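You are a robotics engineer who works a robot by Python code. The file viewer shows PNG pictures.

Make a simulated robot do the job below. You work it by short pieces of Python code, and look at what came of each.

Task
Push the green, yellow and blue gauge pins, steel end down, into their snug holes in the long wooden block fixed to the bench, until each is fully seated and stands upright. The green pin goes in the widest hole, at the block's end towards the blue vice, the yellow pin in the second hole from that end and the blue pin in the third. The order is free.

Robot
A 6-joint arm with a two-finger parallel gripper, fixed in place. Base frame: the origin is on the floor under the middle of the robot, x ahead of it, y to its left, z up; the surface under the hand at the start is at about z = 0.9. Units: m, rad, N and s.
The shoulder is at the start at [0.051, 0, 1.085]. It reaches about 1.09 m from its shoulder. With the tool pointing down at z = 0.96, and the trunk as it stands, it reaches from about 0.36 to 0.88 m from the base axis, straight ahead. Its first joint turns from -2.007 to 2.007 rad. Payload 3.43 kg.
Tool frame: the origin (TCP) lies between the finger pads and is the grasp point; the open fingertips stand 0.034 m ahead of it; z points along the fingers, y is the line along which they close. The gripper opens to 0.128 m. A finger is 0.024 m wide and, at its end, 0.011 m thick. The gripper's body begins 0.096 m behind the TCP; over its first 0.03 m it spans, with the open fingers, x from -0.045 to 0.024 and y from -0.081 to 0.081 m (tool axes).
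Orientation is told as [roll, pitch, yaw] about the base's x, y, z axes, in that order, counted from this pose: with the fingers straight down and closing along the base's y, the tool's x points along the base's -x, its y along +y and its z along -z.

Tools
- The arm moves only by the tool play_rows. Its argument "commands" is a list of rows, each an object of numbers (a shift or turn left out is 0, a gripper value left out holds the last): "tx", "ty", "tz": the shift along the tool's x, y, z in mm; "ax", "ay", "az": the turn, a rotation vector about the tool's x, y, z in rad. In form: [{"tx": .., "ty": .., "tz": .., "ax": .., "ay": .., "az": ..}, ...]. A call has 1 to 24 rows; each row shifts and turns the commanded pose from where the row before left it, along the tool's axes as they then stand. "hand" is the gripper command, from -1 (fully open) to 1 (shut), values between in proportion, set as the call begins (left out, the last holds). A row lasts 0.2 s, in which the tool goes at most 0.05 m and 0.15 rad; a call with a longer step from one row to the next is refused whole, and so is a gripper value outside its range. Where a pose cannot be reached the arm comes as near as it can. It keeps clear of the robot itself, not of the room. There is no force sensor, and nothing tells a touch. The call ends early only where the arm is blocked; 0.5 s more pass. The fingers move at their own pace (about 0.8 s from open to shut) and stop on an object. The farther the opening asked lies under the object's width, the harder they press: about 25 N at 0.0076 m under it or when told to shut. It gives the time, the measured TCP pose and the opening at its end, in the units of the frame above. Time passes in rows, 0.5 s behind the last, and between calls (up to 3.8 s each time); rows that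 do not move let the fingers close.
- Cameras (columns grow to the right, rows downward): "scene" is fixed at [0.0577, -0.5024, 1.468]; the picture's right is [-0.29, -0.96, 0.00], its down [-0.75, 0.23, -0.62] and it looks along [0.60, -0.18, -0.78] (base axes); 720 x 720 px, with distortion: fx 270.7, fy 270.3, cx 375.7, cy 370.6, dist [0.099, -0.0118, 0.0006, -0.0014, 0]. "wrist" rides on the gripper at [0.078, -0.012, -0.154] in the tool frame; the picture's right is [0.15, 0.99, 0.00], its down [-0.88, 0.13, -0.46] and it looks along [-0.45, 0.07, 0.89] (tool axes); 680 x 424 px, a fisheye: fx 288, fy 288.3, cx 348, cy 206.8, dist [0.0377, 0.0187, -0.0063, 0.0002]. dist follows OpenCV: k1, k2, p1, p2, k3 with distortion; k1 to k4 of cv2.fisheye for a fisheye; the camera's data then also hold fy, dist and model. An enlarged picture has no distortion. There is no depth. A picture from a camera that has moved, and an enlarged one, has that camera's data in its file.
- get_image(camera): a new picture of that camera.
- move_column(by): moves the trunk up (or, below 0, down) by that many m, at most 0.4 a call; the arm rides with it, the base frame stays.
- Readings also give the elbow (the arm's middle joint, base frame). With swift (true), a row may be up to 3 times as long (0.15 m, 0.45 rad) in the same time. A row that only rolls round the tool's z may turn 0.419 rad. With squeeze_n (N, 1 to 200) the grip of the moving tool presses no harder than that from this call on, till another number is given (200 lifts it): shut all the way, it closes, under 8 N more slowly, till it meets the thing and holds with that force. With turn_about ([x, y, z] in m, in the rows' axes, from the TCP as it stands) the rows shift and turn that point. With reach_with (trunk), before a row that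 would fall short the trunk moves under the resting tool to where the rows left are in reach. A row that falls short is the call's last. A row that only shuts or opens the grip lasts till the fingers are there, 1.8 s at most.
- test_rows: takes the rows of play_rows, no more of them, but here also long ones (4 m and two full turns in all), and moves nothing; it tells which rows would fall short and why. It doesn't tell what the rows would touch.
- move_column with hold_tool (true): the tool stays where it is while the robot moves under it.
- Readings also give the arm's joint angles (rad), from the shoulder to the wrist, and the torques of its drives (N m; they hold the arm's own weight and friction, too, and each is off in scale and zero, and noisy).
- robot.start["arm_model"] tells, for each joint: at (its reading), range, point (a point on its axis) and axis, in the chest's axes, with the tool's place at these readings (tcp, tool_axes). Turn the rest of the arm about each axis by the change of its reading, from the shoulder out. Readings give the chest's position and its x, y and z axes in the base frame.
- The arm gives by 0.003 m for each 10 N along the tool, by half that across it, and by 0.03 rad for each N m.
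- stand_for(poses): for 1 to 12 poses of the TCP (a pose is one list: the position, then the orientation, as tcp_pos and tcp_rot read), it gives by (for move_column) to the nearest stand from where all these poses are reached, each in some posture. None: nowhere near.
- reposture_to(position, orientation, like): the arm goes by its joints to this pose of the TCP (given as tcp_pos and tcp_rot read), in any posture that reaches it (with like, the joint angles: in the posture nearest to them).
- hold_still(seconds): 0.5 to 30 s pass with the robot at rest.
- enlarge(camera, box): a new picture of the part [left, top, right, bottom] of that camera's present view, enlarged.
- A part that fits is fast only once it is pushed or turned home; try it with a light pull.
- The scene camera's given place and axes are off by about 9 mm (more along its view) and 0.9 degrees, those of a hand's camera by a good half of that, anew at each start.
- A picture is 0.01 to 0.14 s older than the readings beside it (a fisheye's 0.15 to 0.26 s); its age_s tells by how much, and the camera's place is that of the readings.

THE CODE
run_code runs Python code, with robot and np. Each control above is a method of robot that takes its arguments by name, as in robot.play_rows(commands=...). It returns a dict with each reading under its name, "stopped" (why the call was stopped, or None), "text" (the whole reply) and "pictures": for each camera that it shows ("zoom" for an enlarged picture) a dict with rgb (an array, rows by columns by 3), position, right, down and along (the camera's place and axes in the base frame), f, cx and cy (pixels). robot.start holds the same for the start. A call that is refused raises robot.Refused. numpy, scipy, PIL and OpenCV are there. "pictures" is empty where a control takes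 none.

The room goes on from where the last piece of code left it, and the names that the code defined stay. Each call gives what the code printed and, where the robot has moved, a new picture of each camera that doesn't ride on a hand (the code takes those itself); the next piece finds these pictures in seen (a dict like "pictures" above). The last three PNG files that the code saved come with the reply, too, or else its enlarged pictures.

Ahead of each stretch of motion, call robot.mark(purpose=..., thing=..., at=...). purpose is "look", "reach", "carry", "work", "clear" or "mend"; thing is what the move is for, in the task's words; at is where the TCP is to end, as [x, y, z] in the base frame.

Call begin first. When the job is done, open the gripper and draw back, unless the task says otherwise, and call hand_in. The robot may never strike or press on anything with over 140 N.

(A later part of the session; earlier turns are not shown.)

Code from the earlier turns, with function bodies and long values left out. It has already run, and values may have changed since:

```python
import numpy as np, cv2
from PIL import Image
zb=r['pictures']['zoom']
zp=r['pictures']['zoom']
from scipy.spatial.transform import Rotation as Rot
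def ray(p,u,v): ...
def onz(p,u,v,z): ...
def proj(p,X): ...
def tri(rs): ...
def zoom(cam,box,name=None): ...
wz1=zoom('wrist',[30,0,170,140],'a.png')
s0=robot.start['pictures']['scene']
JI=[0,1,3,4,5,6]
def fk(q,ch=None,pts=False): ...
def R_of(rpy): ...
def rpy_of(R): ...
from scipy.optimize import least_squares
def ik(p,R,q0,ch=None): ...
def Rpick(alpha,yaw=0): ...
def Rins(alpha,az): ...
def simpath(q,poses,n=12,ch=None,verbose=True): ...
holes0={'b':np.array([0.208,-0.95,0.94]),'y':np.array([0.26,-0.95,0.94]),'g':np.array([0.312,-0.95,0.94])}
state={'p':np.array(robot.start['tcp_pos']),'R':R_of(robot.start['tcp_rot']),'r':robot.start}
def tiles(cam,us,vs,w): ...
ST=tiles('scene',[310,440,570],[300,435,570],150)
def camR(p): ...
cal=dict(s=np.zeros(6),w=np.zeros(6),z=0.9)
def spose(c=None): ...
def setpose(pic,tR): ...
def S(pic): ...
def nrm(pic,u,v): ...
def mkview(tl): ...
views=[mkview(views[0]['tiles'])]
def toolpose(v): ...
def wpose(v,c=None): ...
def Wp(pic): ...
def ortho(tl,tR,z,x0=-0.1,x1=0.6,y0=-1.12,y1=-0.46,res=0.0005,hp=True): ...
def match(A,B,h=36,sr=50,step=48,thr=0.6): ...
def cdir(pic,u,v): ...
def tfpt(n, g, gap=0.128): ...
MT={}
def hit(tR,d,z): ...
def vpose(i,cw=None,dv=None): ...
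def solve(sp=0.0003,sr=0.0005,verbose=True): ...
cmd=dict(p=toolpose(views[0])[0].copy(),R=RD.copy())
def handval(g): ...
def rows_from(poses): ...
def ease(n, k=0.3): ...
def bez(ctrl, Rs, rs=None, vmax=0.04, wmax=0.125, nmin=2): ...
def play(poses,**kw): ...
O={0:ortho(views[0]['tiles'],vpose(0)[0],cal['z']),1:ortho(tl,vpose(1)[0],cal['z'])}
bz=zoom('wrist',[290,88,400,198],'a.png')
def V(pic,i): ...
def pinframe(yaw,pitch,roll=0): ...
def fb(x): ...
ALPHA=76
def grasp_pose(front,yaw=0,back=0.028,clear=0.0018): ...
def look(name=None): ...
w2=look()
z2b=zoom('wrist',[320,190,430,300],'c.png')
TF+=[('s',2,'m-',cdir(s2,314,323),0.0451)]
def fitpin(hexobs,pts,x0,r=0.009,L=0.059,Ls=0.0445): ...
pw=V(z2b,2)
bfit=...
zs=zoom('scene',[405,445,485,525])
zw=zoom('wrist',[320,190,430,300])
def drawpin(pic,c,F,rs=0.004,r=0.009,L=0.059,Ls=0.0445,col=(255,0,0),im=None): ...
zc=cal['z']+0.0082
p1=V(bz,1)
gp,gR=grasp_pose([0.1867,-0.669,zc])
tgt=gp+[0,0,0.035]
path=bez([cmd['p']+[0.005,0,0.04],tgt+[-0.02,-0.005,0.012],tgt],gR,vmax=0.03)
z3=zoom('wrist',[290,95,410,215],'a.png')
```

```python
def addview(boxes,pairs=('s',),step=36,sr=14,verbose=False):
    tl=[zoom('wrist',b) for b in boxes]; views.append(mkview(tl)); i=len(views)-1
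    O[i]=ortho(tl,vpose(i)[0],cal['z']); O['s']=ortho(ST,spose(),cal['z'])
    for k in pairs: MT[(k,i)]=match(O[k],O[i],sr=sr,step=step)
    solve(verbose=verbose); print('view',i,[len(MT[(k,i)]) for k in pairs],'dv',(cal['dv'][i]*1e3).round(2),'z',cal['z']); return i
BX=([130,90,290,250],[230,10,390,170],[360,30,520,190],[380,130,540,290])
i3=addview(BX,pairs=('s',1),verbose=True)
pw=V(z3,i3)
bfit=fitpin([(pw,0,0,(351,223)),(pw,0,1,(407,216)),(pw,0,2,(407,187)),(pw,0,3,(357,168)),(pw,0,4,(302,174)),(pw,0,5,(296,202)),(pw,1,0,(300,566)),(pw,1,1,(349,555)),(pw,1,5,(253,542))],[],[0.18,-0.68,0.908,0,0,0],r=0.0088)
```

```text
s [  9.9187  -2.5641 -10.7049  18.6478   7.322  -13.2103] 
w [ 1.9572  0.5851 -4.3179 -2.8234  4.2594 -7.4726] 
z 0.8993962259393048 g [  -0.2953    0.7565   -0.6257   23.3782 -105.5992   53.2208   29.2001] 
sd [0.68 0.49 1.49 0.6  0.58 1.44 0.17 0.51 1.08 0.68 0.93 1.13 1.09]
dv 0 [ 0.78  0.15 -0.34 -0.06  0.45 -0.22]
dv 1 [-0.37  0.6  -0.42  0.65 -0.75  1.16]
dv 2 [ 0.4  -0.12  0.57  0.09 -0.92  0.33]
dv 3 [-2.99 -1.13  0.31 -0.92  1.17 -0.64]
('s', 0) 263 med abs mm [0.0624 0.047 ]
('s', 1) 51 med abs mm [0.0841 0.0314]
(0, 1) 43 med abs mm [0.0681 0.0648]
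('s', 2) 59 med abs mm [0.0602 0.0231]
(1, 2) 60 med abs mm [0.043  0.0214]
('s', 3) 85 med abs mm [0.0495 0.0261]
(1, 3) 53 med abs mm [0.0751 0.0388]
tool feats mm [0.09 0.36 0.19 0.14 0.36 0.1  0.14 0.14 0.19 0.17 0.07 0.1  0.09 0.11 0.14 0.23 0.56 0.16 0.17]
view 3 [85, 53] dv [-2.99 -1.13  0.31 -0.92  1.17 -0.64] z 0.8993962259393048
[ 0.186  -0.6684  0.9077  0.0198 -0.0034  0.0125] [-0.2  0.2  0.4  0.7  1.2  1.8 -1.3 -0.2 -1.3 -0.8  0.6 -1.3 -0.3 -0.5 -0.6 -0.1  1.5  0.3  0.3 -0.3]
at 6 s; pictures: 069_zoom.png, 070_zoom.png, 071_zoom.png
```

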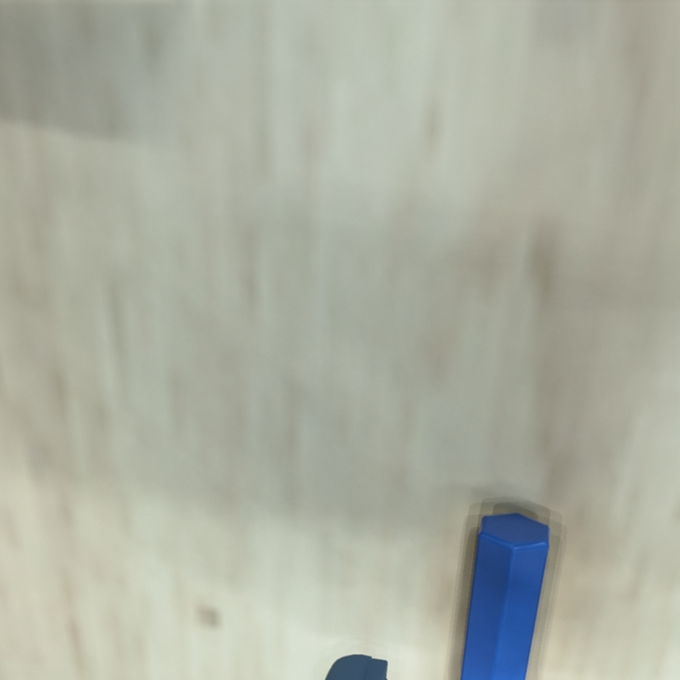

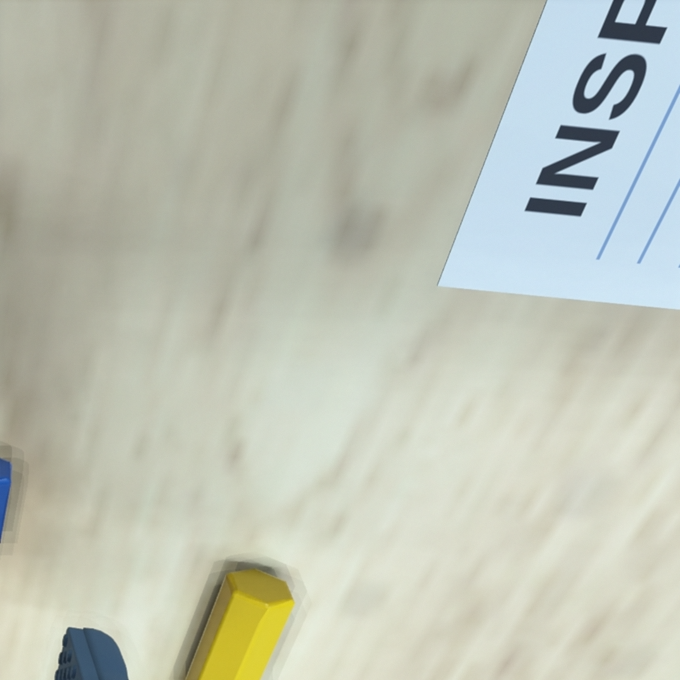

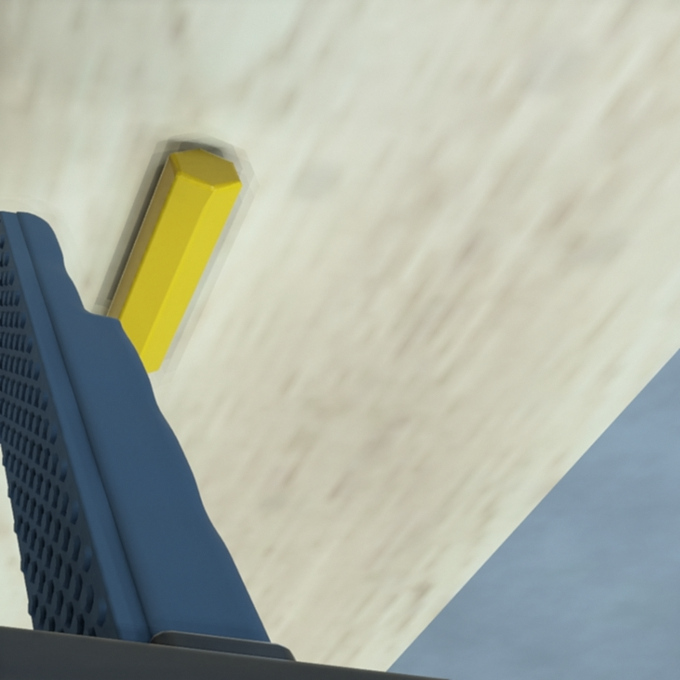

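```python
gp,gR=grasp_pose([0.1862,-0.6686,zc],yaw=0.014,clear=0.002)
robot.mark(purpose='reach',thing='blue gauge pin',at=[float(x) for x in gp])
r=play(bez([gp],gR,vmax=0.015))
w4=look(); z4=zoom('wrist',[285,125,415,255],'a.png')
```

```text
rows 4 stopped None t 7.2 tcp [0.1501, -0.6689, 0.9386] err mm [-0.7  0.2  1.3] mrad [ 0.  -2.7  3. ] gap 0.0451 
  q [1.513, 0.693, 0.0, 1.471, 0.295, 0.988, -1.693] tau [0.6, -20.66, 0.73, -13.42, 0.26, -0.1, 0.03] chest [0.0509, -0.001, 1.0848]
from cam: mm [-0.41  1.18  0.54] mrad [ 0.8 -1.5  1.8]
at 7 s; pictures: scene, a.png
```

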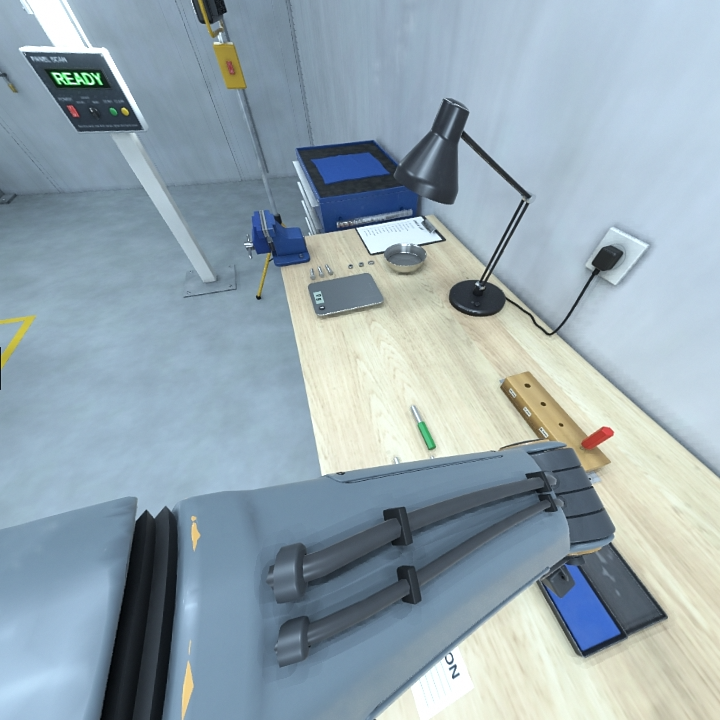

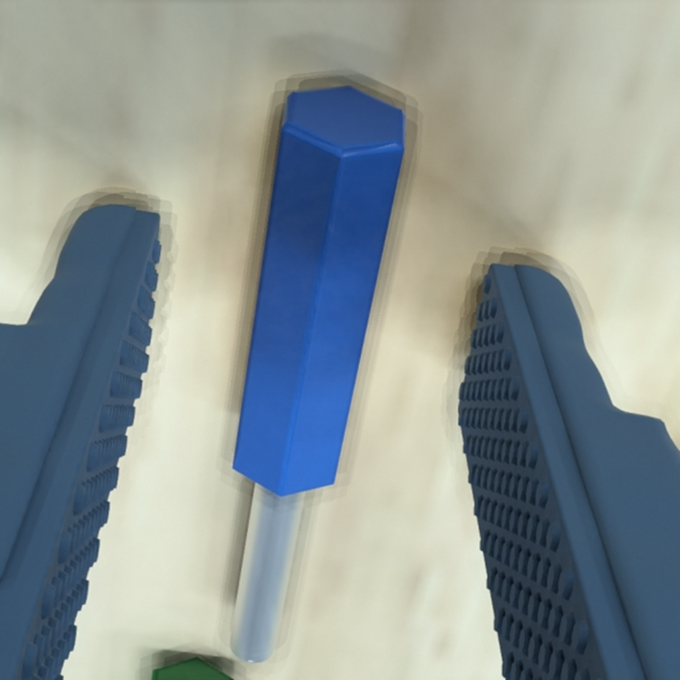

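```python
r=play([(cmd['p'].copy(),cmd['R'].copy())],hand=1.0)
w5=look(); z5=zoom('wrist',[285,125,415,255],'a.png')
```

```text
rows 1 stopped None t 8.4 tcp [0.1501, -0.6691, 0.9385] err mm [-0.7 -0.   1.2] mrad [ 0.  -2.7  3. ] gap 0.0166 
  q [1.513, 0.693, 0.0, 1.47, 0.295, 0.988, -1.693] tau [0.64, -20.07, 1.09, -14.03, 0.33, 0.02, 0.0] chest [0.0509, -0.0009, 1.0848]
from cam: mm [-0.46  1.03  0.39] mrad [ 1.1 -2.   1.9]
at 8 s; pictures: scene, a.png
```

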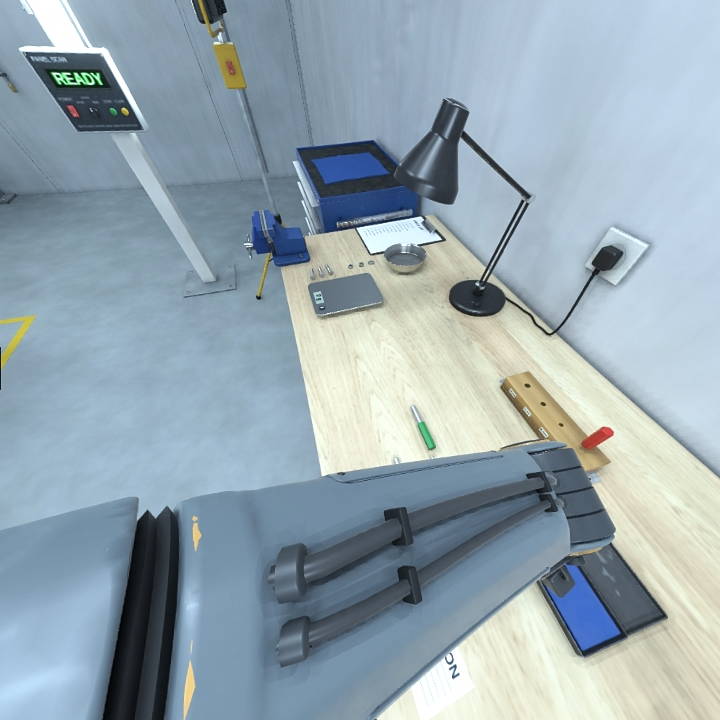

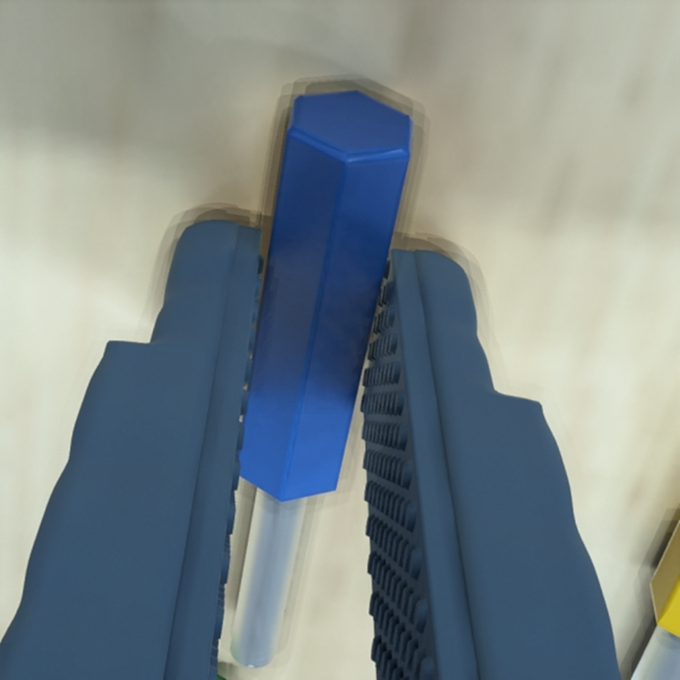

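```python
i5=addview(BX,pairs=('s',3))
pw=V(z5,i5)
bfit=fitpin([(pw,0,0,(346,161)),(pw,0,1,(410,152)),(pw,0,2,(411,118)),(pw,0,3,(356,91)),(pw,0,4,(295,98)),(pw,0,5,(288,131)),(pw,1,0,(283,501)),(pw,1,1,(337,489))],[(pw,[0.0445,0,0.0034],(249,667))],[0.18,-0.68,0.908,0,0,0],r=0.0088)
tp,tR=toolpose(vpose(i5)[1])
F=pinframe(*bfit[3:]); pin_c=tR.T@(bfit[:3]-tp); pin_d=tR.T@F[:,0]; print('front in tool',pin_c,'dir',pin_d,'tip',pin_c+pin_d*0.0445)
# hole centres by ellipse fit
def ell(pic,uv,rad,thr=None,show=False):
    g=pic['rgb'].astype(np.float32).mean(-1); u,v=uv; up=4
    x0,y0=int(u-rad),int(v-rad); sub=cv2.resize(g[y0:y0+2*rad,x0:x0+2*rad],None,fx=up,fy=up,interpolation=cv2.INTER_CUBIC)
    bg=np.median(np.r_[sub[0],sub[-1],sub[:,0],sub[:,-1]]); t=bg*(thr or 0.72)
    cs,_=cv2.findContours((sub<t).astype(np.uint8),cv2.RETR_EXTERNAL,cv2.CHAIN_APPROX_NONE); c=max(cs,key=cv2.contourArea)
    (cx,cy),(a,b),an=cv2.fitEllipse(c); return np.array([x0+(cx+0.5)/up-0.5,y0+(cy+0.5)/up-0.5]),a/up,b/up,an
HS={k:ell(zb,uv,22) for k,uv in dict(g=(239,161),y=(305,244),b=(379,335)).items()}
HW={k:ell(wz1,uv,14) for k,uv in dict(g=(282,605),y=(254,540),b=(222,465)).items()}
for k in 'gyb':
    X,e=tri([ray(S(zb),*HS[k][0]),ray(V(wz1,0),*HW[k][0])]); holes0[k]=X; print(k,X,e,HS[k])
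zb6=zoom('scene',[510,370,580,440],'a.png')
```

```text
view 4 [77, 63] dv [ 0.97 -0.41 -0.2  -0.16  0.04 -0.26] z 0.8995089057765494
[ 0.1861 -0.668   0.9076  0.0115 -0.0055  0.0338] [ 1.1 -1.4 -0.6  0.2  0.3 -0.1 -0.9  0.6 -0.  -0.6  0.8  0.1 -0.5  1.6 -2.   1.6  1.8 -1.9 -0.2 -0.5]
front in tool [-0.0264  0.      0.0374] dir [-0.9711 -0.0042  0.2385] tip [-0.0696 -0.0002  0.048 ]
g [ 0.3046 -0.9289  0.9414] [np.float64(3.906981951991473e-05), np.float64(3.906981951982234e-05)] (array([238.7981, 161.5145]), 18.075450897216797, 27.296306610107422, 114.60392761230469)
y [ 0.2547 -0.9288  0.9414] [np.float64(4.996977288949978e-05), np.float64(4.996977288947399e-05)] (array([305.3303, 244.1399]), 16.264158248901367, 24.66831398010254, 117.99806213378906)
b [ 0.2049 -0.929   0.9413] [np.float64(1.9112231641490856e-05), np.float64(1.9112231641733866e-05)] (array([378.8762, 335.4315]), 14.021686553955078, 21.576709747314453, 121.41744232177734)
at 8 s; pictures: a.png
```

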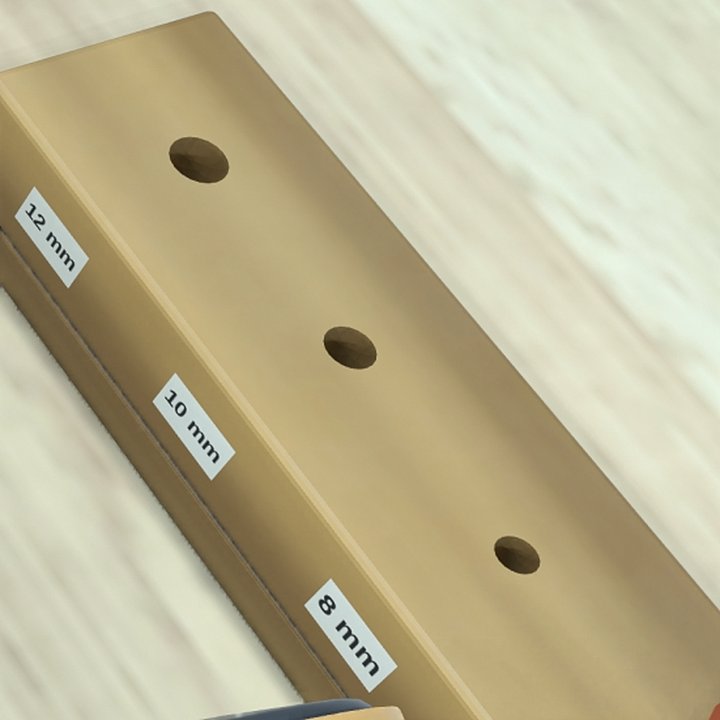

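```python
def rim(pic,uv,rad,z,thr=0.72):
    g=pic['rgb'].astype(np.float32).mean(-1); u,v=uv; up=4
    x0,y0=int(u-rad),int(v-rad); sub=cv2.resize(g[y0:y0+2*rad,x0:x0+2*rad],None,fx=up,fy=up,interpolation=cv2.INTER_CUBIC)
    bg=np.median(np.r_[sub[0],sub[-1],sub[:,0],sub[:,-1]])
    cs,_=cv2.findContours((sub<bg*thr).astype(np.uint8),cv2.RETR_EXTERNAL,cv2.CHAIN_APPROX_NONE); c=max(cs,key=cv2.contourArea)[::6,0]
    P=np.array([onz(pic,x0+(a+.5)/up-.5,y0+(b+.5)/up-.5,z)[:2] for a,b in c])
    s=least_squares(lambda x:(np.linalg.norm(P-x[:2],axis=1)-x[2])*1e3,np.r_[P.mean(0),0.005],loss='soft_l1',f_scale=0.1); return s.x,np.abs(s.fun).mean()
for k,uv in dict(g=(199,160),y=(350,347),b=(517,555)).items():
    x,e=rim(S(zb6),uv,42,0.9414); print(k,x[:2],'dia mm',2e3*x[2],e); holes0[k]=np.r_[x[:2],0.9414]
def align(R,d_tool):
    d=R@d_tool; d/=np.linalg.norm(d); ax=np.cross(d,[0,0,-1.]); s=np.linalg.norm(ax)
    return Rot.from_rotvec(ax/s*np.arcsin(s)).as_matrix()@R if s>1e-9 else R
def carry_path(k,az,tip_t,d_t,h=0.012):
    Ri=align(Rins(ALPHA,az),d_t); tgt=holes0[k]+[0,0,h]-Ri@tip_t; p=cmd['p']
    path=bez([p+[0,0,0.10],np.r_[tgt[0]+0.02,(p[1]+tgt[1])/2,1.07],tgt+[0.005,0.01,0.05],tgt],Ri,rs=(0.08,0.88),vmax=0.04,wmax=0.135)
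    return path,tgt,Ri
def report(path,tip_t):
    q=np.array(state['r']['joint angles']); pp,RR=cmd['p'],cmd['R']
    for p,R in path:
        q,e=ik(p,R,q); print('tcp',p.round(3),'tip',(p+R@tip_t).round(3),'step',round(np.linalg.norm(p-pp)*1e3),round(Rot.from_matrix(RR.T@R).magnitude(),3),q[JI].round(2)); pp,RR=p,R
tip_t=pin_c+pin_d*0.0445; d_t=np.array([-0.9707,0,0.2402])
path,tgt,Ri=carry_path('b',-115,tip_t,d_t); print(len(path)); report(path,tip_t)
print(robot.test_rows(commands=rows_from(path[:24]))['text'])
```

```text
g [ 0.3045 -0.929 ] dia mm 12.171304302584414 0.028108155772259415
y [ 0.2546 -0.9289] dia mm 10.18933069781201 0.02536167979382627
b [ 0.2047 -0.9289] dia mm 8.214310630308363 0.023613959943934677
22
tcp [ 0.151 -0.669  0.944] tip [ 0.23  -0.668  0.914] step 6 0.0 [ 1.51  0.68  1.47  0.29  1.   -1.69]
tcp [ 0.152 -0.671  0.956] tip [ 0.231 -0.67   0.926] step 13 0.0 [ 1.51  0.67  1.46  0.29  1.02 -1.68]
tcp [ 0.154 -0.674  0.97 ] tip [ 0.233 -0.673  0.938] step 15 0.032 [ 1.5   0.66  1.44  0.26  1.03 -1.66]
tcp [ 0.158 -0.68   0.983] tip [ 0.235 -0.677  0.947] step 14 0.069 [ 1.47  0.65  1.43  0.19  1.03 -1.64]
tcp [ 0.163 -0.687  0.995] tip [ 0.237 -0.683  0.954] step 16 0.092 [ 1.44  0.63  1.41  0.11  1.02 -1.61]
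tcp [ 0.168 -0.697  1.007] tip [ 0.238 -0.691  0.96 ] step 17 0.113 [ 1.41  0.62  1.4   0.01  1.   -1.58]
tcp [ 0.175 -0.709  1.018] tip [ 0.239 -0.702  0.964] step 17 0.127 [ 1.36  0.62  1.38 -0.11  0.97 -1.55]
tcp [ 0.18  -0.72   1.026] tip [ 0.239 -0.713  0.966] step 15 0.128 [ 1.33  0.62  1.38 -0.24  0.95 -1.51]
tcp [ 0.186 -0.732  1.034] tip [ 0.238 -0.725  0.968] step 15 0.129 [ 1.29  0.62  1.37 -0.37  0.92 -1.47]
tcp [ 0.191 -0.744  1.04 ] tip [ 0.236 -0.739  0.969] step 14 0.13 [ 1.26  0.63  1.38 -0.51  0.89 -1.43]
tcp [ 0.196 -0.756  1.045] tip [ 0.234 -0.753  0.97 ] step 14 0.13 [ 1.23  0.64  1.38 -0.66  0.87 -1.37]
tcp [ 0.201 -0.769  1.05 ] tip [ 0.231 -0.768  0.971] step 14 0.13 [ 1.2   0.65  1.39 -0.81  0.84 -1.32]
tcp [ 0.205 -0.782  1.054] tip [ 0.228 -0.785  0.973] step 15 0.129 [ 1.18  0.67  1.4  -0.98  0.83 -1.25]
tcp [ 0.209 -0.796  1.058] tip [ 0.224 -0.803  0.975] step 15 0.129 [ 1.17  0.69  1.41 -1.14  0.82 -1.19]
tcp [ 0.213 -0.811  1.06 ] tip [ 0.221 -0.822  0.977] step 16 0.128 [ 1.16  0.71  1.41 -1.31  0.81 -1.12]
tcp [ 0.216 -0.828  1.062] tip [ 0.217 -0.844  0.979] step 17 0.126 [ 1.16  0.74  1.4  -1.48  0.82 -1.06]
tcp [ 0.219 -0.845  1.063] tip [ 0.214 -0.865  0.981] step 17 0.112 [ 1.16  0.78  1.39 -1.62  0.82 -1.  ]
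tcp [ 0.22  -0.861  1.061] tip [ 0.211 -0.885  0.981] step 16 0.09 [ 1.17  0.82  1.37 -1.74  0.83 -0.97]
tcp [ 0.22  -0.876  1.058] tip [ 0.208 -0.904  0.979] step 16 0.065 [ 1.18  0.86  1.34 -1.83  0.83 -0.94]
tcp [ 0.219 -0.893  1.049] tip [ 0.207 -0.92   0.97 ] step 19 0.0 [ 1.19  0.9   1.27 -1.82  0.82 -0.97]
tcp [ 0.218 -0.9    1.039] tip [ 0.205 -0.927  0.959] step 13 0.0 [ 1.19  0.93  1.25 -1.82  0.82 -0.96]
tcp [ 0.217 -0.902  1.033] tip [ 0.205 -0.929  0.953] step 6 0.0 [ 1.19  0.94  1.24 -1.83  0.82 -0.96]
every row is in reach
at 8 s; pictures: scene
```

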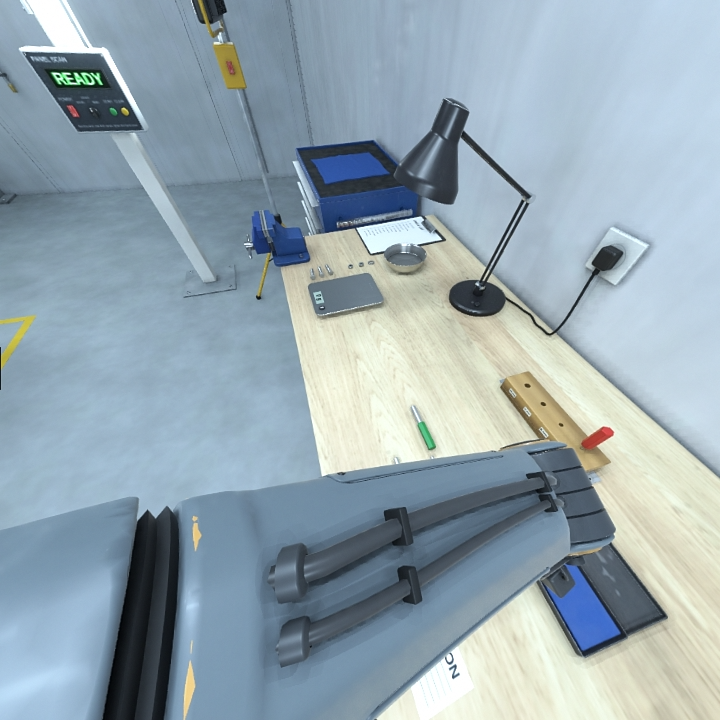

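```python
robot.mark(purpose='carry',thing='blue gauge pin',at=[float(x) for x in tgt])
r=play(path)
w6=look('a.png'); z6=zoom('wrist',[285,150,415,280],'b.png')
uv=proj(S(s0),holes0['b']+[0,0,0.04]); s6=zoom('scene',[uv[0]-60,uv[1]-60,uv[0]+60,uv[1]+60],'c.png')
```

```text
rows 22 stopped None t 13.2 tcp [0.2183, -0.9031, 1.0335] err mm [ 1.2 -1.4  1. ] mrad [-0.6  0.5  1.6] gap 0.0166 
  q [1.194, 0.942, 0.0, 1.234, -1.829, 0.817, -0.958] tau [0.7, -24.89, 0.53, -14.26, -1.07, 0.52, -0.17] chest [0.0509, -0.001, 1.0848]
from cam: mm [-0.13 -1.27 -0.87] mrad [-2.4  1.4 -0. ]
at 13 s; pictures: scene, a.png, b.png, c.png
```

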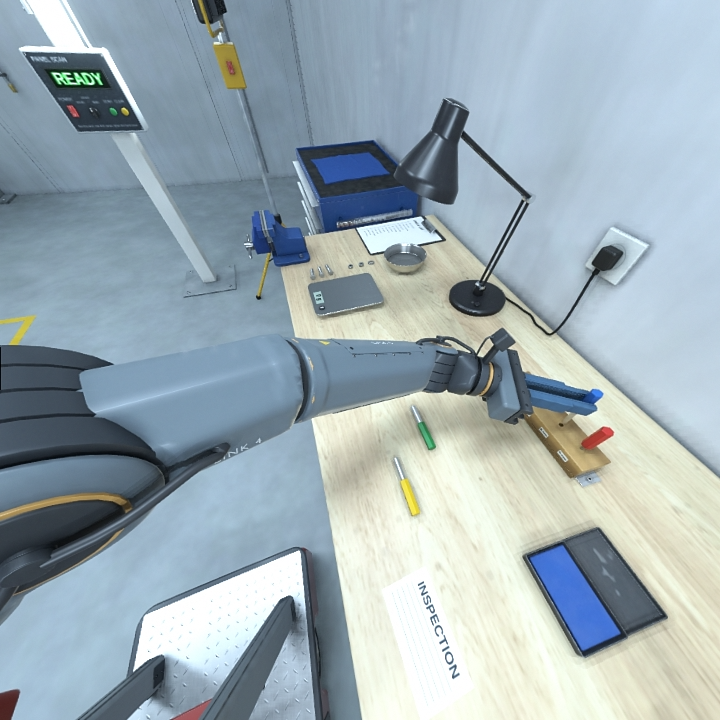

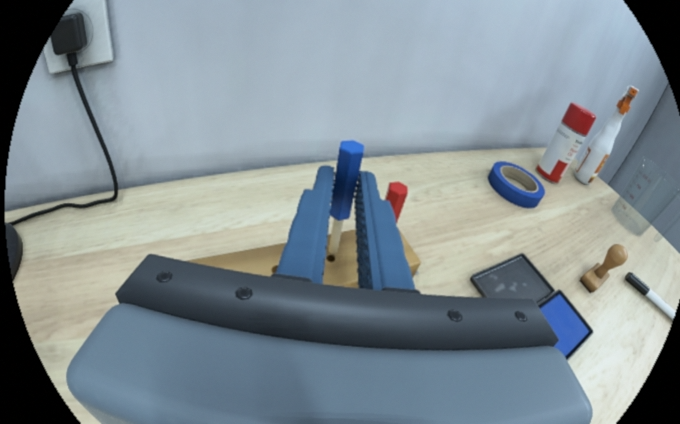

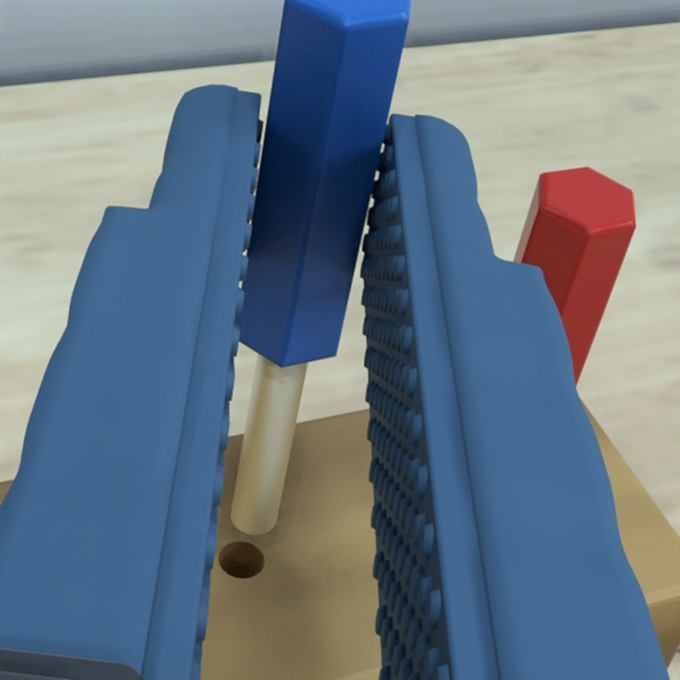

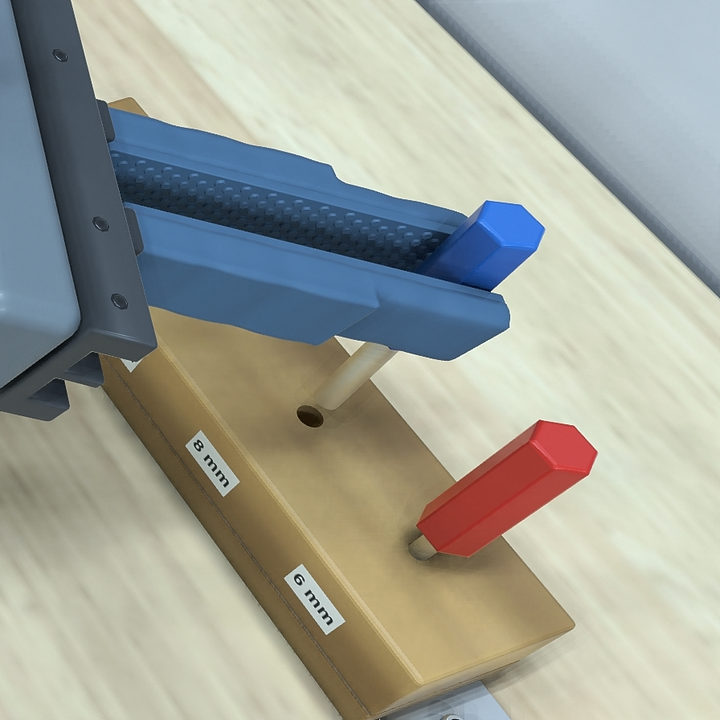

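```python
def cbox(pic,X,w):
    uv=proj(pic,X); return [uv[0]-w/2,uv[1]-w/2,uv[0]+w/2,uv[1]+w/2]
zw6=zoom('wrist',[305,215,365,275]); zs6=zoom('scene',cbox(S(s0),holes0['b']+[0,0,0.02],40)); zs6t=zoom('scene',cbox(S(s0),holes0['b']+[0,0,0.10],40))
def enh(im,lo=1,hi=99):
    f=im.astype(np.float32); a,b=np.percentile(f,lo,axis=(0,1)),np.percentile(f,hi,axis=(0,1)); return np.clip((f-a)/(b-a)*255,0,255).astype(np.uint8)
Image.fromarray(zw6['rgb']).save('a.png'); Image.fromarray(zs6['rgb']).save('b.png'); Image.fromarray(zs6t['rgb']).save('c.png')
print(zw6['f'],zs6['f'])
```

```text
2536.7 4682.7
at 13 s; pictures: a.png, b.png, c.png
```

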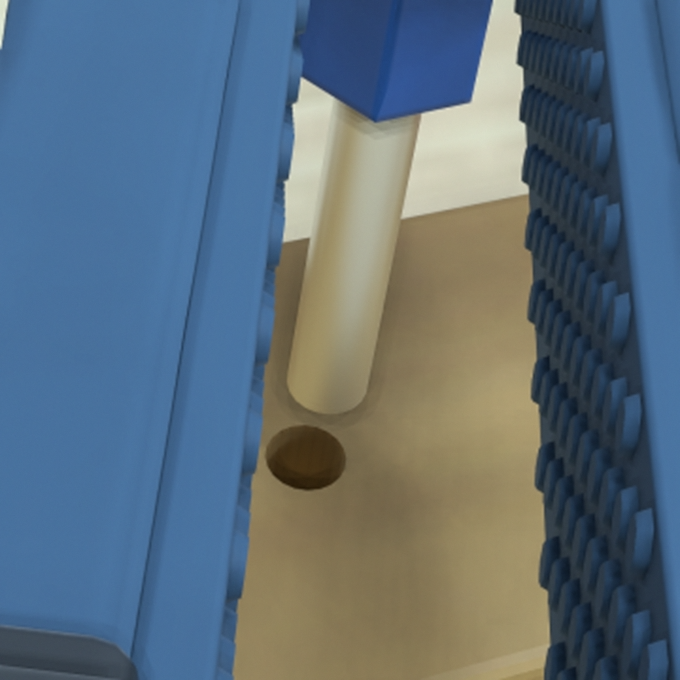

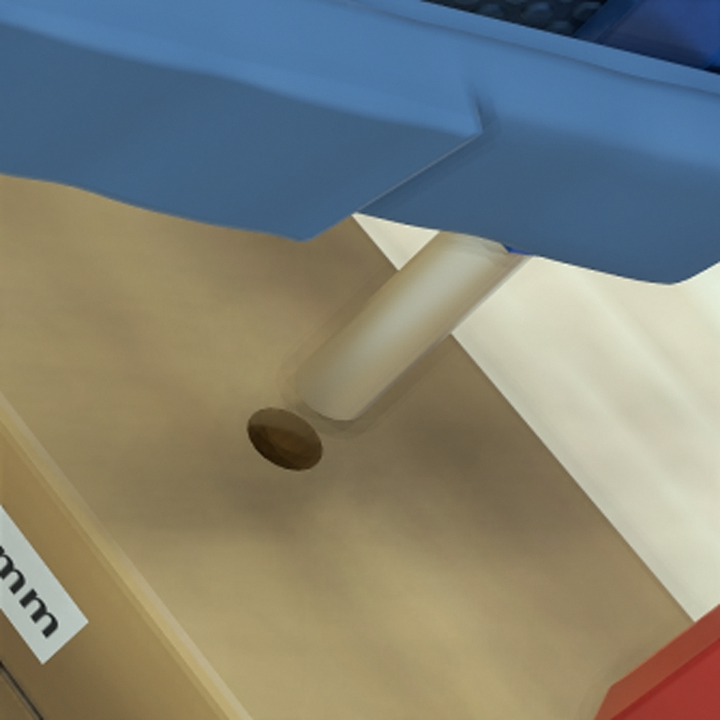

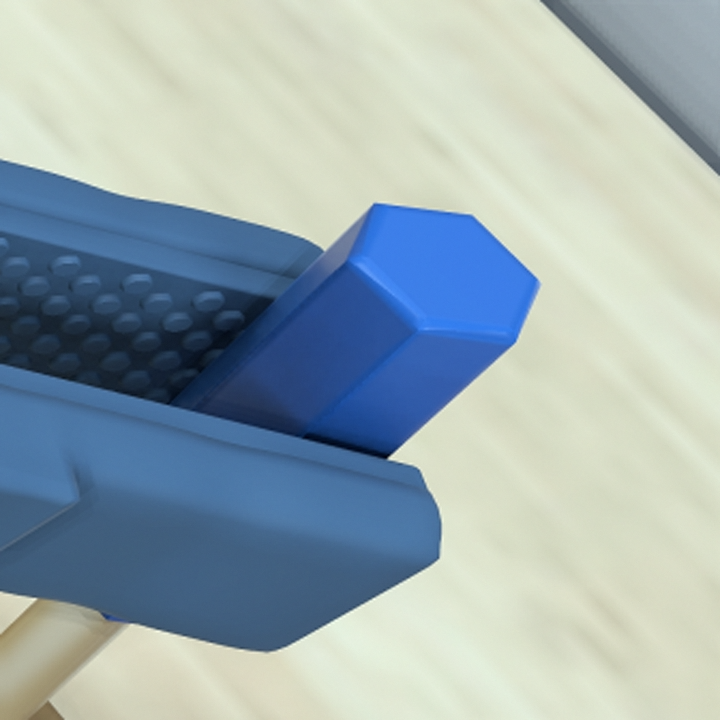

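```python
zt6=zoom('wrist',[315,130,385,200],'c.png')
HO=[]  # hole observations (cam key, name, dir)
for k,uv in dict(g=(199,160),y=(350,347),b=(517,555)).items():
    x,e=rim(S(zb6),uv,42,0.9414); HO.append(('s',k,cdir(zb6,*proj(S(zb6),np.r_[x[:2],0.9414]))))
for k in 'gyb': HO.append((0,k,cdir(wz1,*HW[k][0])))
cal['h']=np.array([holes0[k] for k in 'gyb'])
def solve(sp=0.0005,sr=0.0007,verbose=True):
    nv=len(views)
    def f(x,parts=False):
        cs,cw,z,g,H=x[:6],x[6:12],x[12],x[13:20],x[20:29].reshape(3,3); dv=x[29:].reshape(nv,6)
        P={i:vpose(i,cw,dv[i]) for i in range(nv)}; sP=spose(cs); pose=lambda k: sP if k=='s' else P[k][0]
        r=[cs[:3]/0.007,cs[3:]/0.011,cw[:3]/0.004,cw[3:]/0.007,[(z-0.9)/0.01],g[:3]/0.0007,(dv[:,:3]/sp).ravel(),(dv[:,3:]/sr).ravel(),np.diff(H[:,2])/0.00005]
        pr={}
        for (a,b),m in MT.items():
            if len(m)==0: continue
            e=(hit(pose(a),m[:,:3],z)-hit(pose(b),m[:,3:6],z))[:,:2]; pr[(a,b)]=e; r.append((e/[0.0003,0.0002]).ravel())
        et=[];eh=[]
        for c,i,n,d,*gp in TF:
            tp,tR=toolpose(P[i][1]); X=tp+tR@tfpt(n,g,*gp); o,Rc=pose('s' if c=='s' else i); q=(X-o)@Rc
            e=q-d*(q@d); et.append(np.linalg.norm(e)); r.append(e/0.0003)
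        for c,k,d in HO:
            o,Rc=pose(c); q=(H['gyb'.index(k)]-o)@Rc; e=q-d*(q@d); eh.append(np.linalg.norm(e)); r.append(e/(0.00015 if c==0 else 0.00005))
        if parts: return pr,np.array(et),np.array(eh)
        return np.concatenate([np.ravel(a) for a in r])
    x0=np.r_[cal['s'],cal['w'],cal['z'],cal['g'],cal['h'].ravel(),np.concatenate([cal['dv'].get(i,np.zeros(6)) for i in range(nv)])]
    s=least_squares(f,x0,loss='soft_l1',x_scale=0.001); x=s.x
    cal.update(s=x[:6],w=x[6:12],z=x[12],g=x[13:20],h=x[20:29].reshape(3,3),dv={i:x[29+6*i:35+6*i] for i in range(nv)})
    for j,k in enumerate('gyb'): holes0[k]=cal['h'][j]
    if verbose:
        print('s',x[:6]*1e3,'\nw',x[6:12]*1e3,'\nz',x[12],'g',x[13:20]*1e3,'\nholes',cal['h'].ravel())
        for i in range(nv): print('dv',i,(cal['dv'][i]*1e3).round(2))
        pr,et,eh=f(x,True)
        print({k:(len(e),np.round(np.median(np.abs(e))*1e3,2)) for k,e in pr.items()})
        print('tool feats mm',(et*1e3).round(2),'holes',(eh*1e3).round(2))
hw=ell(zw6,(306,458),46,thr=0.72); print(hw)
i6=len(views)
TF+=[('s',i6,'s1',cdir(s6,119,301)),('s',i6,'s2',cdir(s6,100.5,224)),('s',i6,'s3',cdir(s6,60,56))]
HO.append((i6,'b',cdir(zw6,306,457.5)))
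i6=addview(([150,160,290,290],[390,160,530,300]),pairs=('s',0),sr=20,step=24,verbose=True)
```

```text
(array([305.7156, 457.6748]), 64.16191864013672, 78.86515045166016, 97.94796752929688)
s [  9.6258  -2.6162 -10.2234  18.5937   8.0725 -12.7671] 
w [ 1.8429  0.738  -4.7642 -2.6035  4.6518 -8.0273] 
z 0.8997428492125183 g [  -0.2955    0.8211   -0.9043   22.8671 -105.5319   53.5226   29.3551] 
holes [ 0.3046 -0.9297  0.9415  0.2546 -0.9297  0.9415  0.2046 -0.9297  0.9415]
dv 0 [ 0.42  0.33 -0.5  -0.3   0.91 -0.55]
dv 1 [-0.81  0.48 -0.48  0.95 -1.03  1.13]
dv 2 [-0.07 -0.25  0.5   0.35 -1.13  0.35]
dv 3 [-3.37 -1.14  0.32 -0.79  1.44 -0.78]
dv 4 [ 0.98 -0.66 -0.58 -0.07  0.23 -0.55]
dv 5 [0.21 1.28 2.14 0.45 1.14 0.36]
{('s', 0): (263, np.float64(0.05)), ('s', 1): (51, np.float64(0.04)), (0, 1): (43, np.float64(0.08)), ('s', 2): (59, np.float64(0.04)), (1, 2): (60, np.float64(0.03)), ('s', 3): (85, np.float64(0.04)), (1, 3): (53, np.float64(0.05)), ('s', 4): (77, np.float64(0.04)), (3, 4): (63, np.float64(0.02)), ('s', 5): (112, np.float64(0.03)), (0, 5): (59, np.float64(0.04))}
tool feats mm [0.06 0.35 0.18 0.18 0.44 0.15 0.32 0.24 0.16 0.08 0.11 0.06 0.24 0.3  0.14 0.13 0.61 0.14 0.08 0.09 0.16 0.59] holes [0.   0.   0.06 0.03 0.03 0.11 0.09]
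view 5 [112, 59] dv [0.21 1.28 2.14 0.45 1.14 0.36] z 0.8997428492125183
at 13 s; pictures: c.png
```

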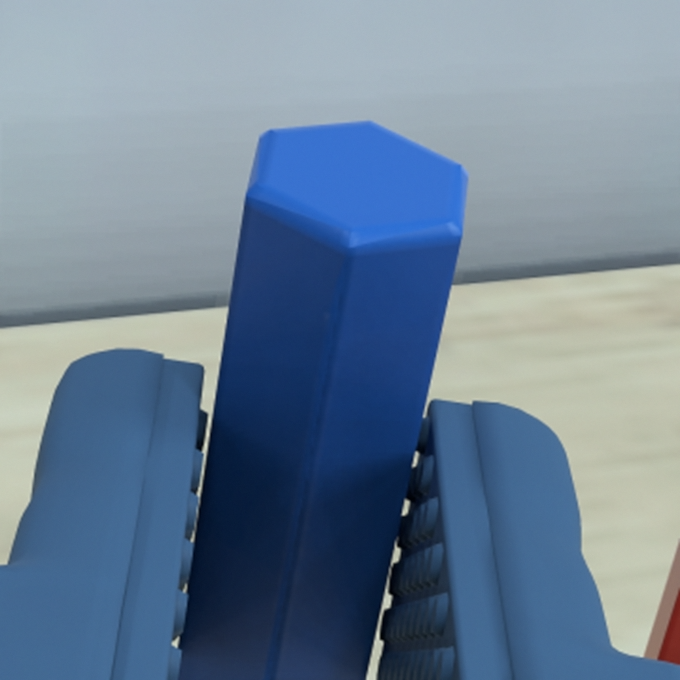

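```python
from scipy.ndimage import map_coordinates, gaussian_filter
def unit(v): return v/np.linalg.norm(v)
def outline(pic,tip,ax,rs,hs,na=9,amax=70):
    # ax: unit vector from tip up the pin. returns 3D silhouette points with image tangents
    o=np.array(pic['position']); v=o-tip; e1=unit(v-ax*(v@ax)); e2=np.cross(ax,e1); out=[]
    for sgn in (1,-1):
        for h in hs: X=tip+ax*h+sgn*rs*e2; out.append((X,ax))
    for a in np.radians(np.linspace(-amax,amax,na)):
        out.append((tip+rs*(np.cos(a)*e1+np.sin(a)*e2),-np.sin(a)*e1+np.cos(a)*e2))
    return out
def edges(pic,ol,sr=7,tl=(10,3),nh=0):
    im=gaussian_filter(pic['rgb'].astype(np.float32),(1.2,1.2,0)); res=[]
    for j,(X,T) in enumerate(ol):
        u=proj(pic,X); t=unit(proj(pic,X+T*1e-4)-u); n=np.array([-t[1],t[0]]); L=tl[0] if j<2*nh else tl[1]
        s=np.arange(-sr,sr+.01,0.25); a=np.arange(-L,L+1)
        P=u+s[:,None,None]*n+a[None,:,None]*t
        pr=np.stack([map_coordinates(im[...,c],[P[...,1],P[...,0]],order=1).mean(1) for c in range(3)],-1)
        g=np.linalg.norm(pr[6:]-pr[:-6],axis=1); k=g.argmax(); res.append((u+s[k+3]*n,n,g[k],0<k<len(g)-1))
    return res
def drawol(pic,ol,ed=None,extra=()):
    im=pic['rgb'].copy()
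    for X,T in ol: u=proj(pic,X); cv2.circle(im,(int(u[0]*16),int(u[1]*16)),20,(255,0,0),-1,cv2.LINE_AA,4)
    for e in ed or []: cv2.circle(im,(int(e[0][0]*16),int(e[0][1]*16)),16,(0,255,0) if e[3] else (0,0,255),-1,cv2.LINE_AA,4)
    for X in extra: u=proj(pic,X); cv2.circle(im,(int(u[0]*16),int(u[1]*16)),24,(255,255,0),-1,cv2.LINE_AA,4)
    return im
def fitaxis(pw,ps,tops,tip0,rs,mv=(0,0,1),smv=0.001,hw=np.arange(0.003,0.034,0.004),hs=np.arange(0.003,0.03,0.004),Lt=0.104,ax0=(0,0),it=((9,),(5,),(4,)),arc=True,axprior=0.02):
    mv=unit(np.array(mv,float)); x=np.r_[tip0,ax0,0,0,0,Lt,rs]; na=9 if arc else 0
    def un(x): return x[:3],unit(np.r_[x[3:5],1]),x[5:8],x[8],x[9]
    for (sr,) in it:
        tip,ax,dl,L,r=un(x); Ew=edges(pw,outline(pw,tip+dl,ax,r,hw,na),sr,nh=len(hw)); Es=edges(ps,outline(ps,tip,ax,r,hs,na),sr,nh=len(hs)) if ps else []
        def f(x):
            tip,ax,dl,L,r=un(x); out=[]
            for pic,E,t,h in ((pw,Ew,tip+dl,hw),(ps,Es,tip,hs)):
                if pic is None: continue
                for (X,T),(u,n,g,ok) in zip(outline(pic,t,ax,r,h,na),E): out.append((proj(pic,X)-u)@n*ok*min(1,g/6))
            for c,pic,uv in tops: out+=list((proj(pic,tip+(dl if c=='w' else 0)+ax*L)-uv)/1.0)
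            out+=list((dl-mv*(dl@mv))/0.0001)+[dl@mv/smv,(L-Lt)/0.0007,(r-rs)/0.0002,(x[3]-ax0[0])/axprior,(x[4]-ax0[1])/axprior]
            if not arc: out.append((tip[2]-tip0[2])/0.003)
            return np.array(out)
        s=least_squares(f,x,loss='soft_l1',x_scale=[1e-3]*3+[1e-2]*2+[1e-3]*5); x=s.x
    tip,ax,dl,L,r=un(x); sd=np.sqrt(np.diag(np.linalg.inv(s.jac.T@s.jac)))
    print('tip',tip,'tilt mrad',(x[3:5]*1e3).round(1),'stale mm',(dl*1e3).round(2),'L',round(L*1e3,2),'dia',round(2e3*r,2),'rms',np.sqrt((s.fun**2).mean()).round(2),'sd',(sd[:5]*1e3).round(2))
    ims=[drawol(pw,outline(pw,tip+dl,ax,r,hw,na),Ew)]+([drawol(ps,outline(ps,tip,ax,r,hs,na),Es)] if ps else [])
    return tip,ax,L,ims
pw=V(zw6,i6); ps=S(zs6)
tip0,e=tri([ray(pw,327.5,385),ray(ps,330,396)]); print(tip0,e)
tip,ax,L,ims=fitaxis(pw,ps,[('w',V(zt6,i6),(360.5,182.3)),('s',S(zs6t),(444.7,272.2))],tip0,0.004,mv=(1,2,6))
print('tip - hole mm',(tip-holes0['b'])*1e3)
Image.fromarray(ims[0]).save('a.png'); Image.fromarray(ims[1]).save('b.png')
```

```text
[ 0.2042 -0.9285  0.9541] [np.float64(0.00012080620685574404), np.float64(0.00012080620685565257)]
tip [ 0.2047 -0.928   0.9551] tilt mrad [2.6 5.1] stale mm [0.17 0.32 0.84] L 103.28 dia 7.89 rms 0.82 sd [0.06 0.15 0.19 0.82 1.71]
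tip - hole mm [ 0.1344  1.6714 13.506 ]
at 13 s; pictures: a.png, b.png
```

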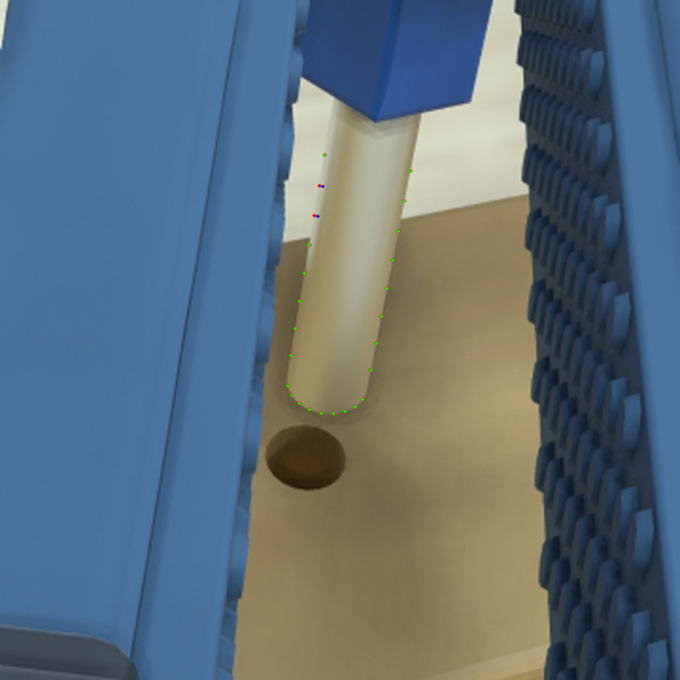

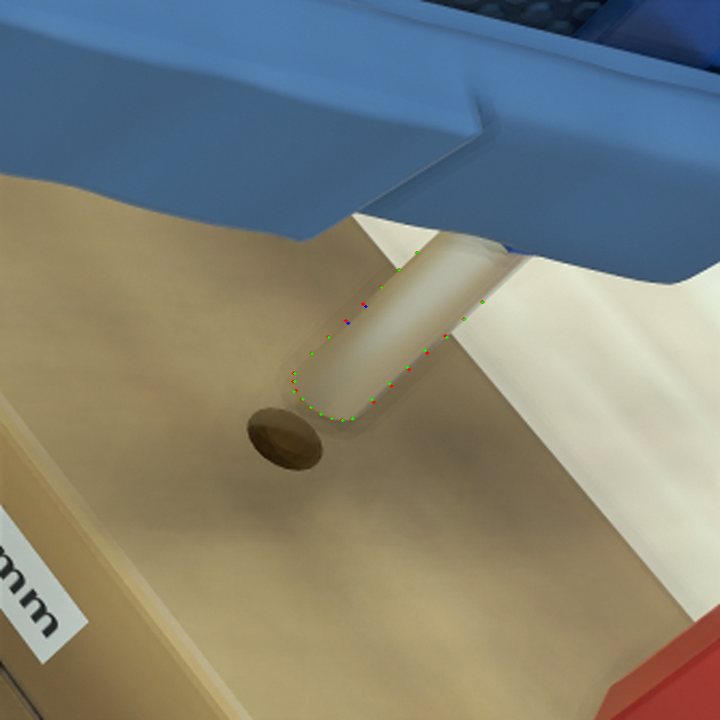

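```python
def tipmove(dxyz,tip,rv=(0,0,0),fr=(0.4,0.8,0.97,0.995,1.0),frl=None):
    # shift the pin's tip by dxyz and turn about it by rv (base axes)
    p0,R0=cmd['p'].copy(),cmd['R'].copy(); out=[]; d=np.array(dxyz,float)
    for s,l in zip(fr,frl or fr):
        Q=Rot.from_rotvec(np.array(rv)*l).as_matrix(); out.append((tip+d*[l,l,s]+Q@(p0-tip),Q@R0))
    return out
def untilt(ax): return np.cross(ax,[0,0,1.])
robot.mark(purpose='carry',thing='blue gauge pin',at=[float(x) for x in cmd['p']+[0,-0.0017,-0.0115]])
r=play(tipmove(holes0['b']+[0,0,0.002]-tip,tip,untilt(ax)*0.8))
def shots(k,h=0.0):
    w=look(); a=zoom('wrist',[305,215,365,275]); at=zoom('wrist',[315,130,385,200])
    b=zoom('scene',cbox(S(s0),holes0[k]+[0,0,0.015],40)); bt=zoom('scene',cbox(S(s0),holes0[k]+[0,0,0.09+h],40))
    Image.fromarray(a['rgb']).save('a.png'); Image.fromarray(b['rgb']).save('b.png'); Image.fromarray(np.hstack([np.pad(at['rgb'],((0,40),(0,0),(0,0))),bt['rgb']])).save('c.png')
    return a,at,b,bt
zw7,zt7,zs7,zs7t=shots('b')
```

```text
rows 5 stopped None t 14.3 tcp [0.2171, -0.9039, 1.0217] err mm [ 0.3 -0.2  0.5] mrad [ 1.8 -0.1  3.6] gap 0.0166 
  q [1.197, 0.956, 0.0, 1.232, -1.829, 0.813, -0.951] tau [1.02, -24.03, 0.93, -14.53, -1.07, 0.53, -0.08] chest [0.0509, -0.001, 1.0848]
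from cam: mm [-2.13  0.33  0.46] mrad [3.9 0.8 0.8]
at 14 s; pictures: scene, a.png, b.png, c.png
```

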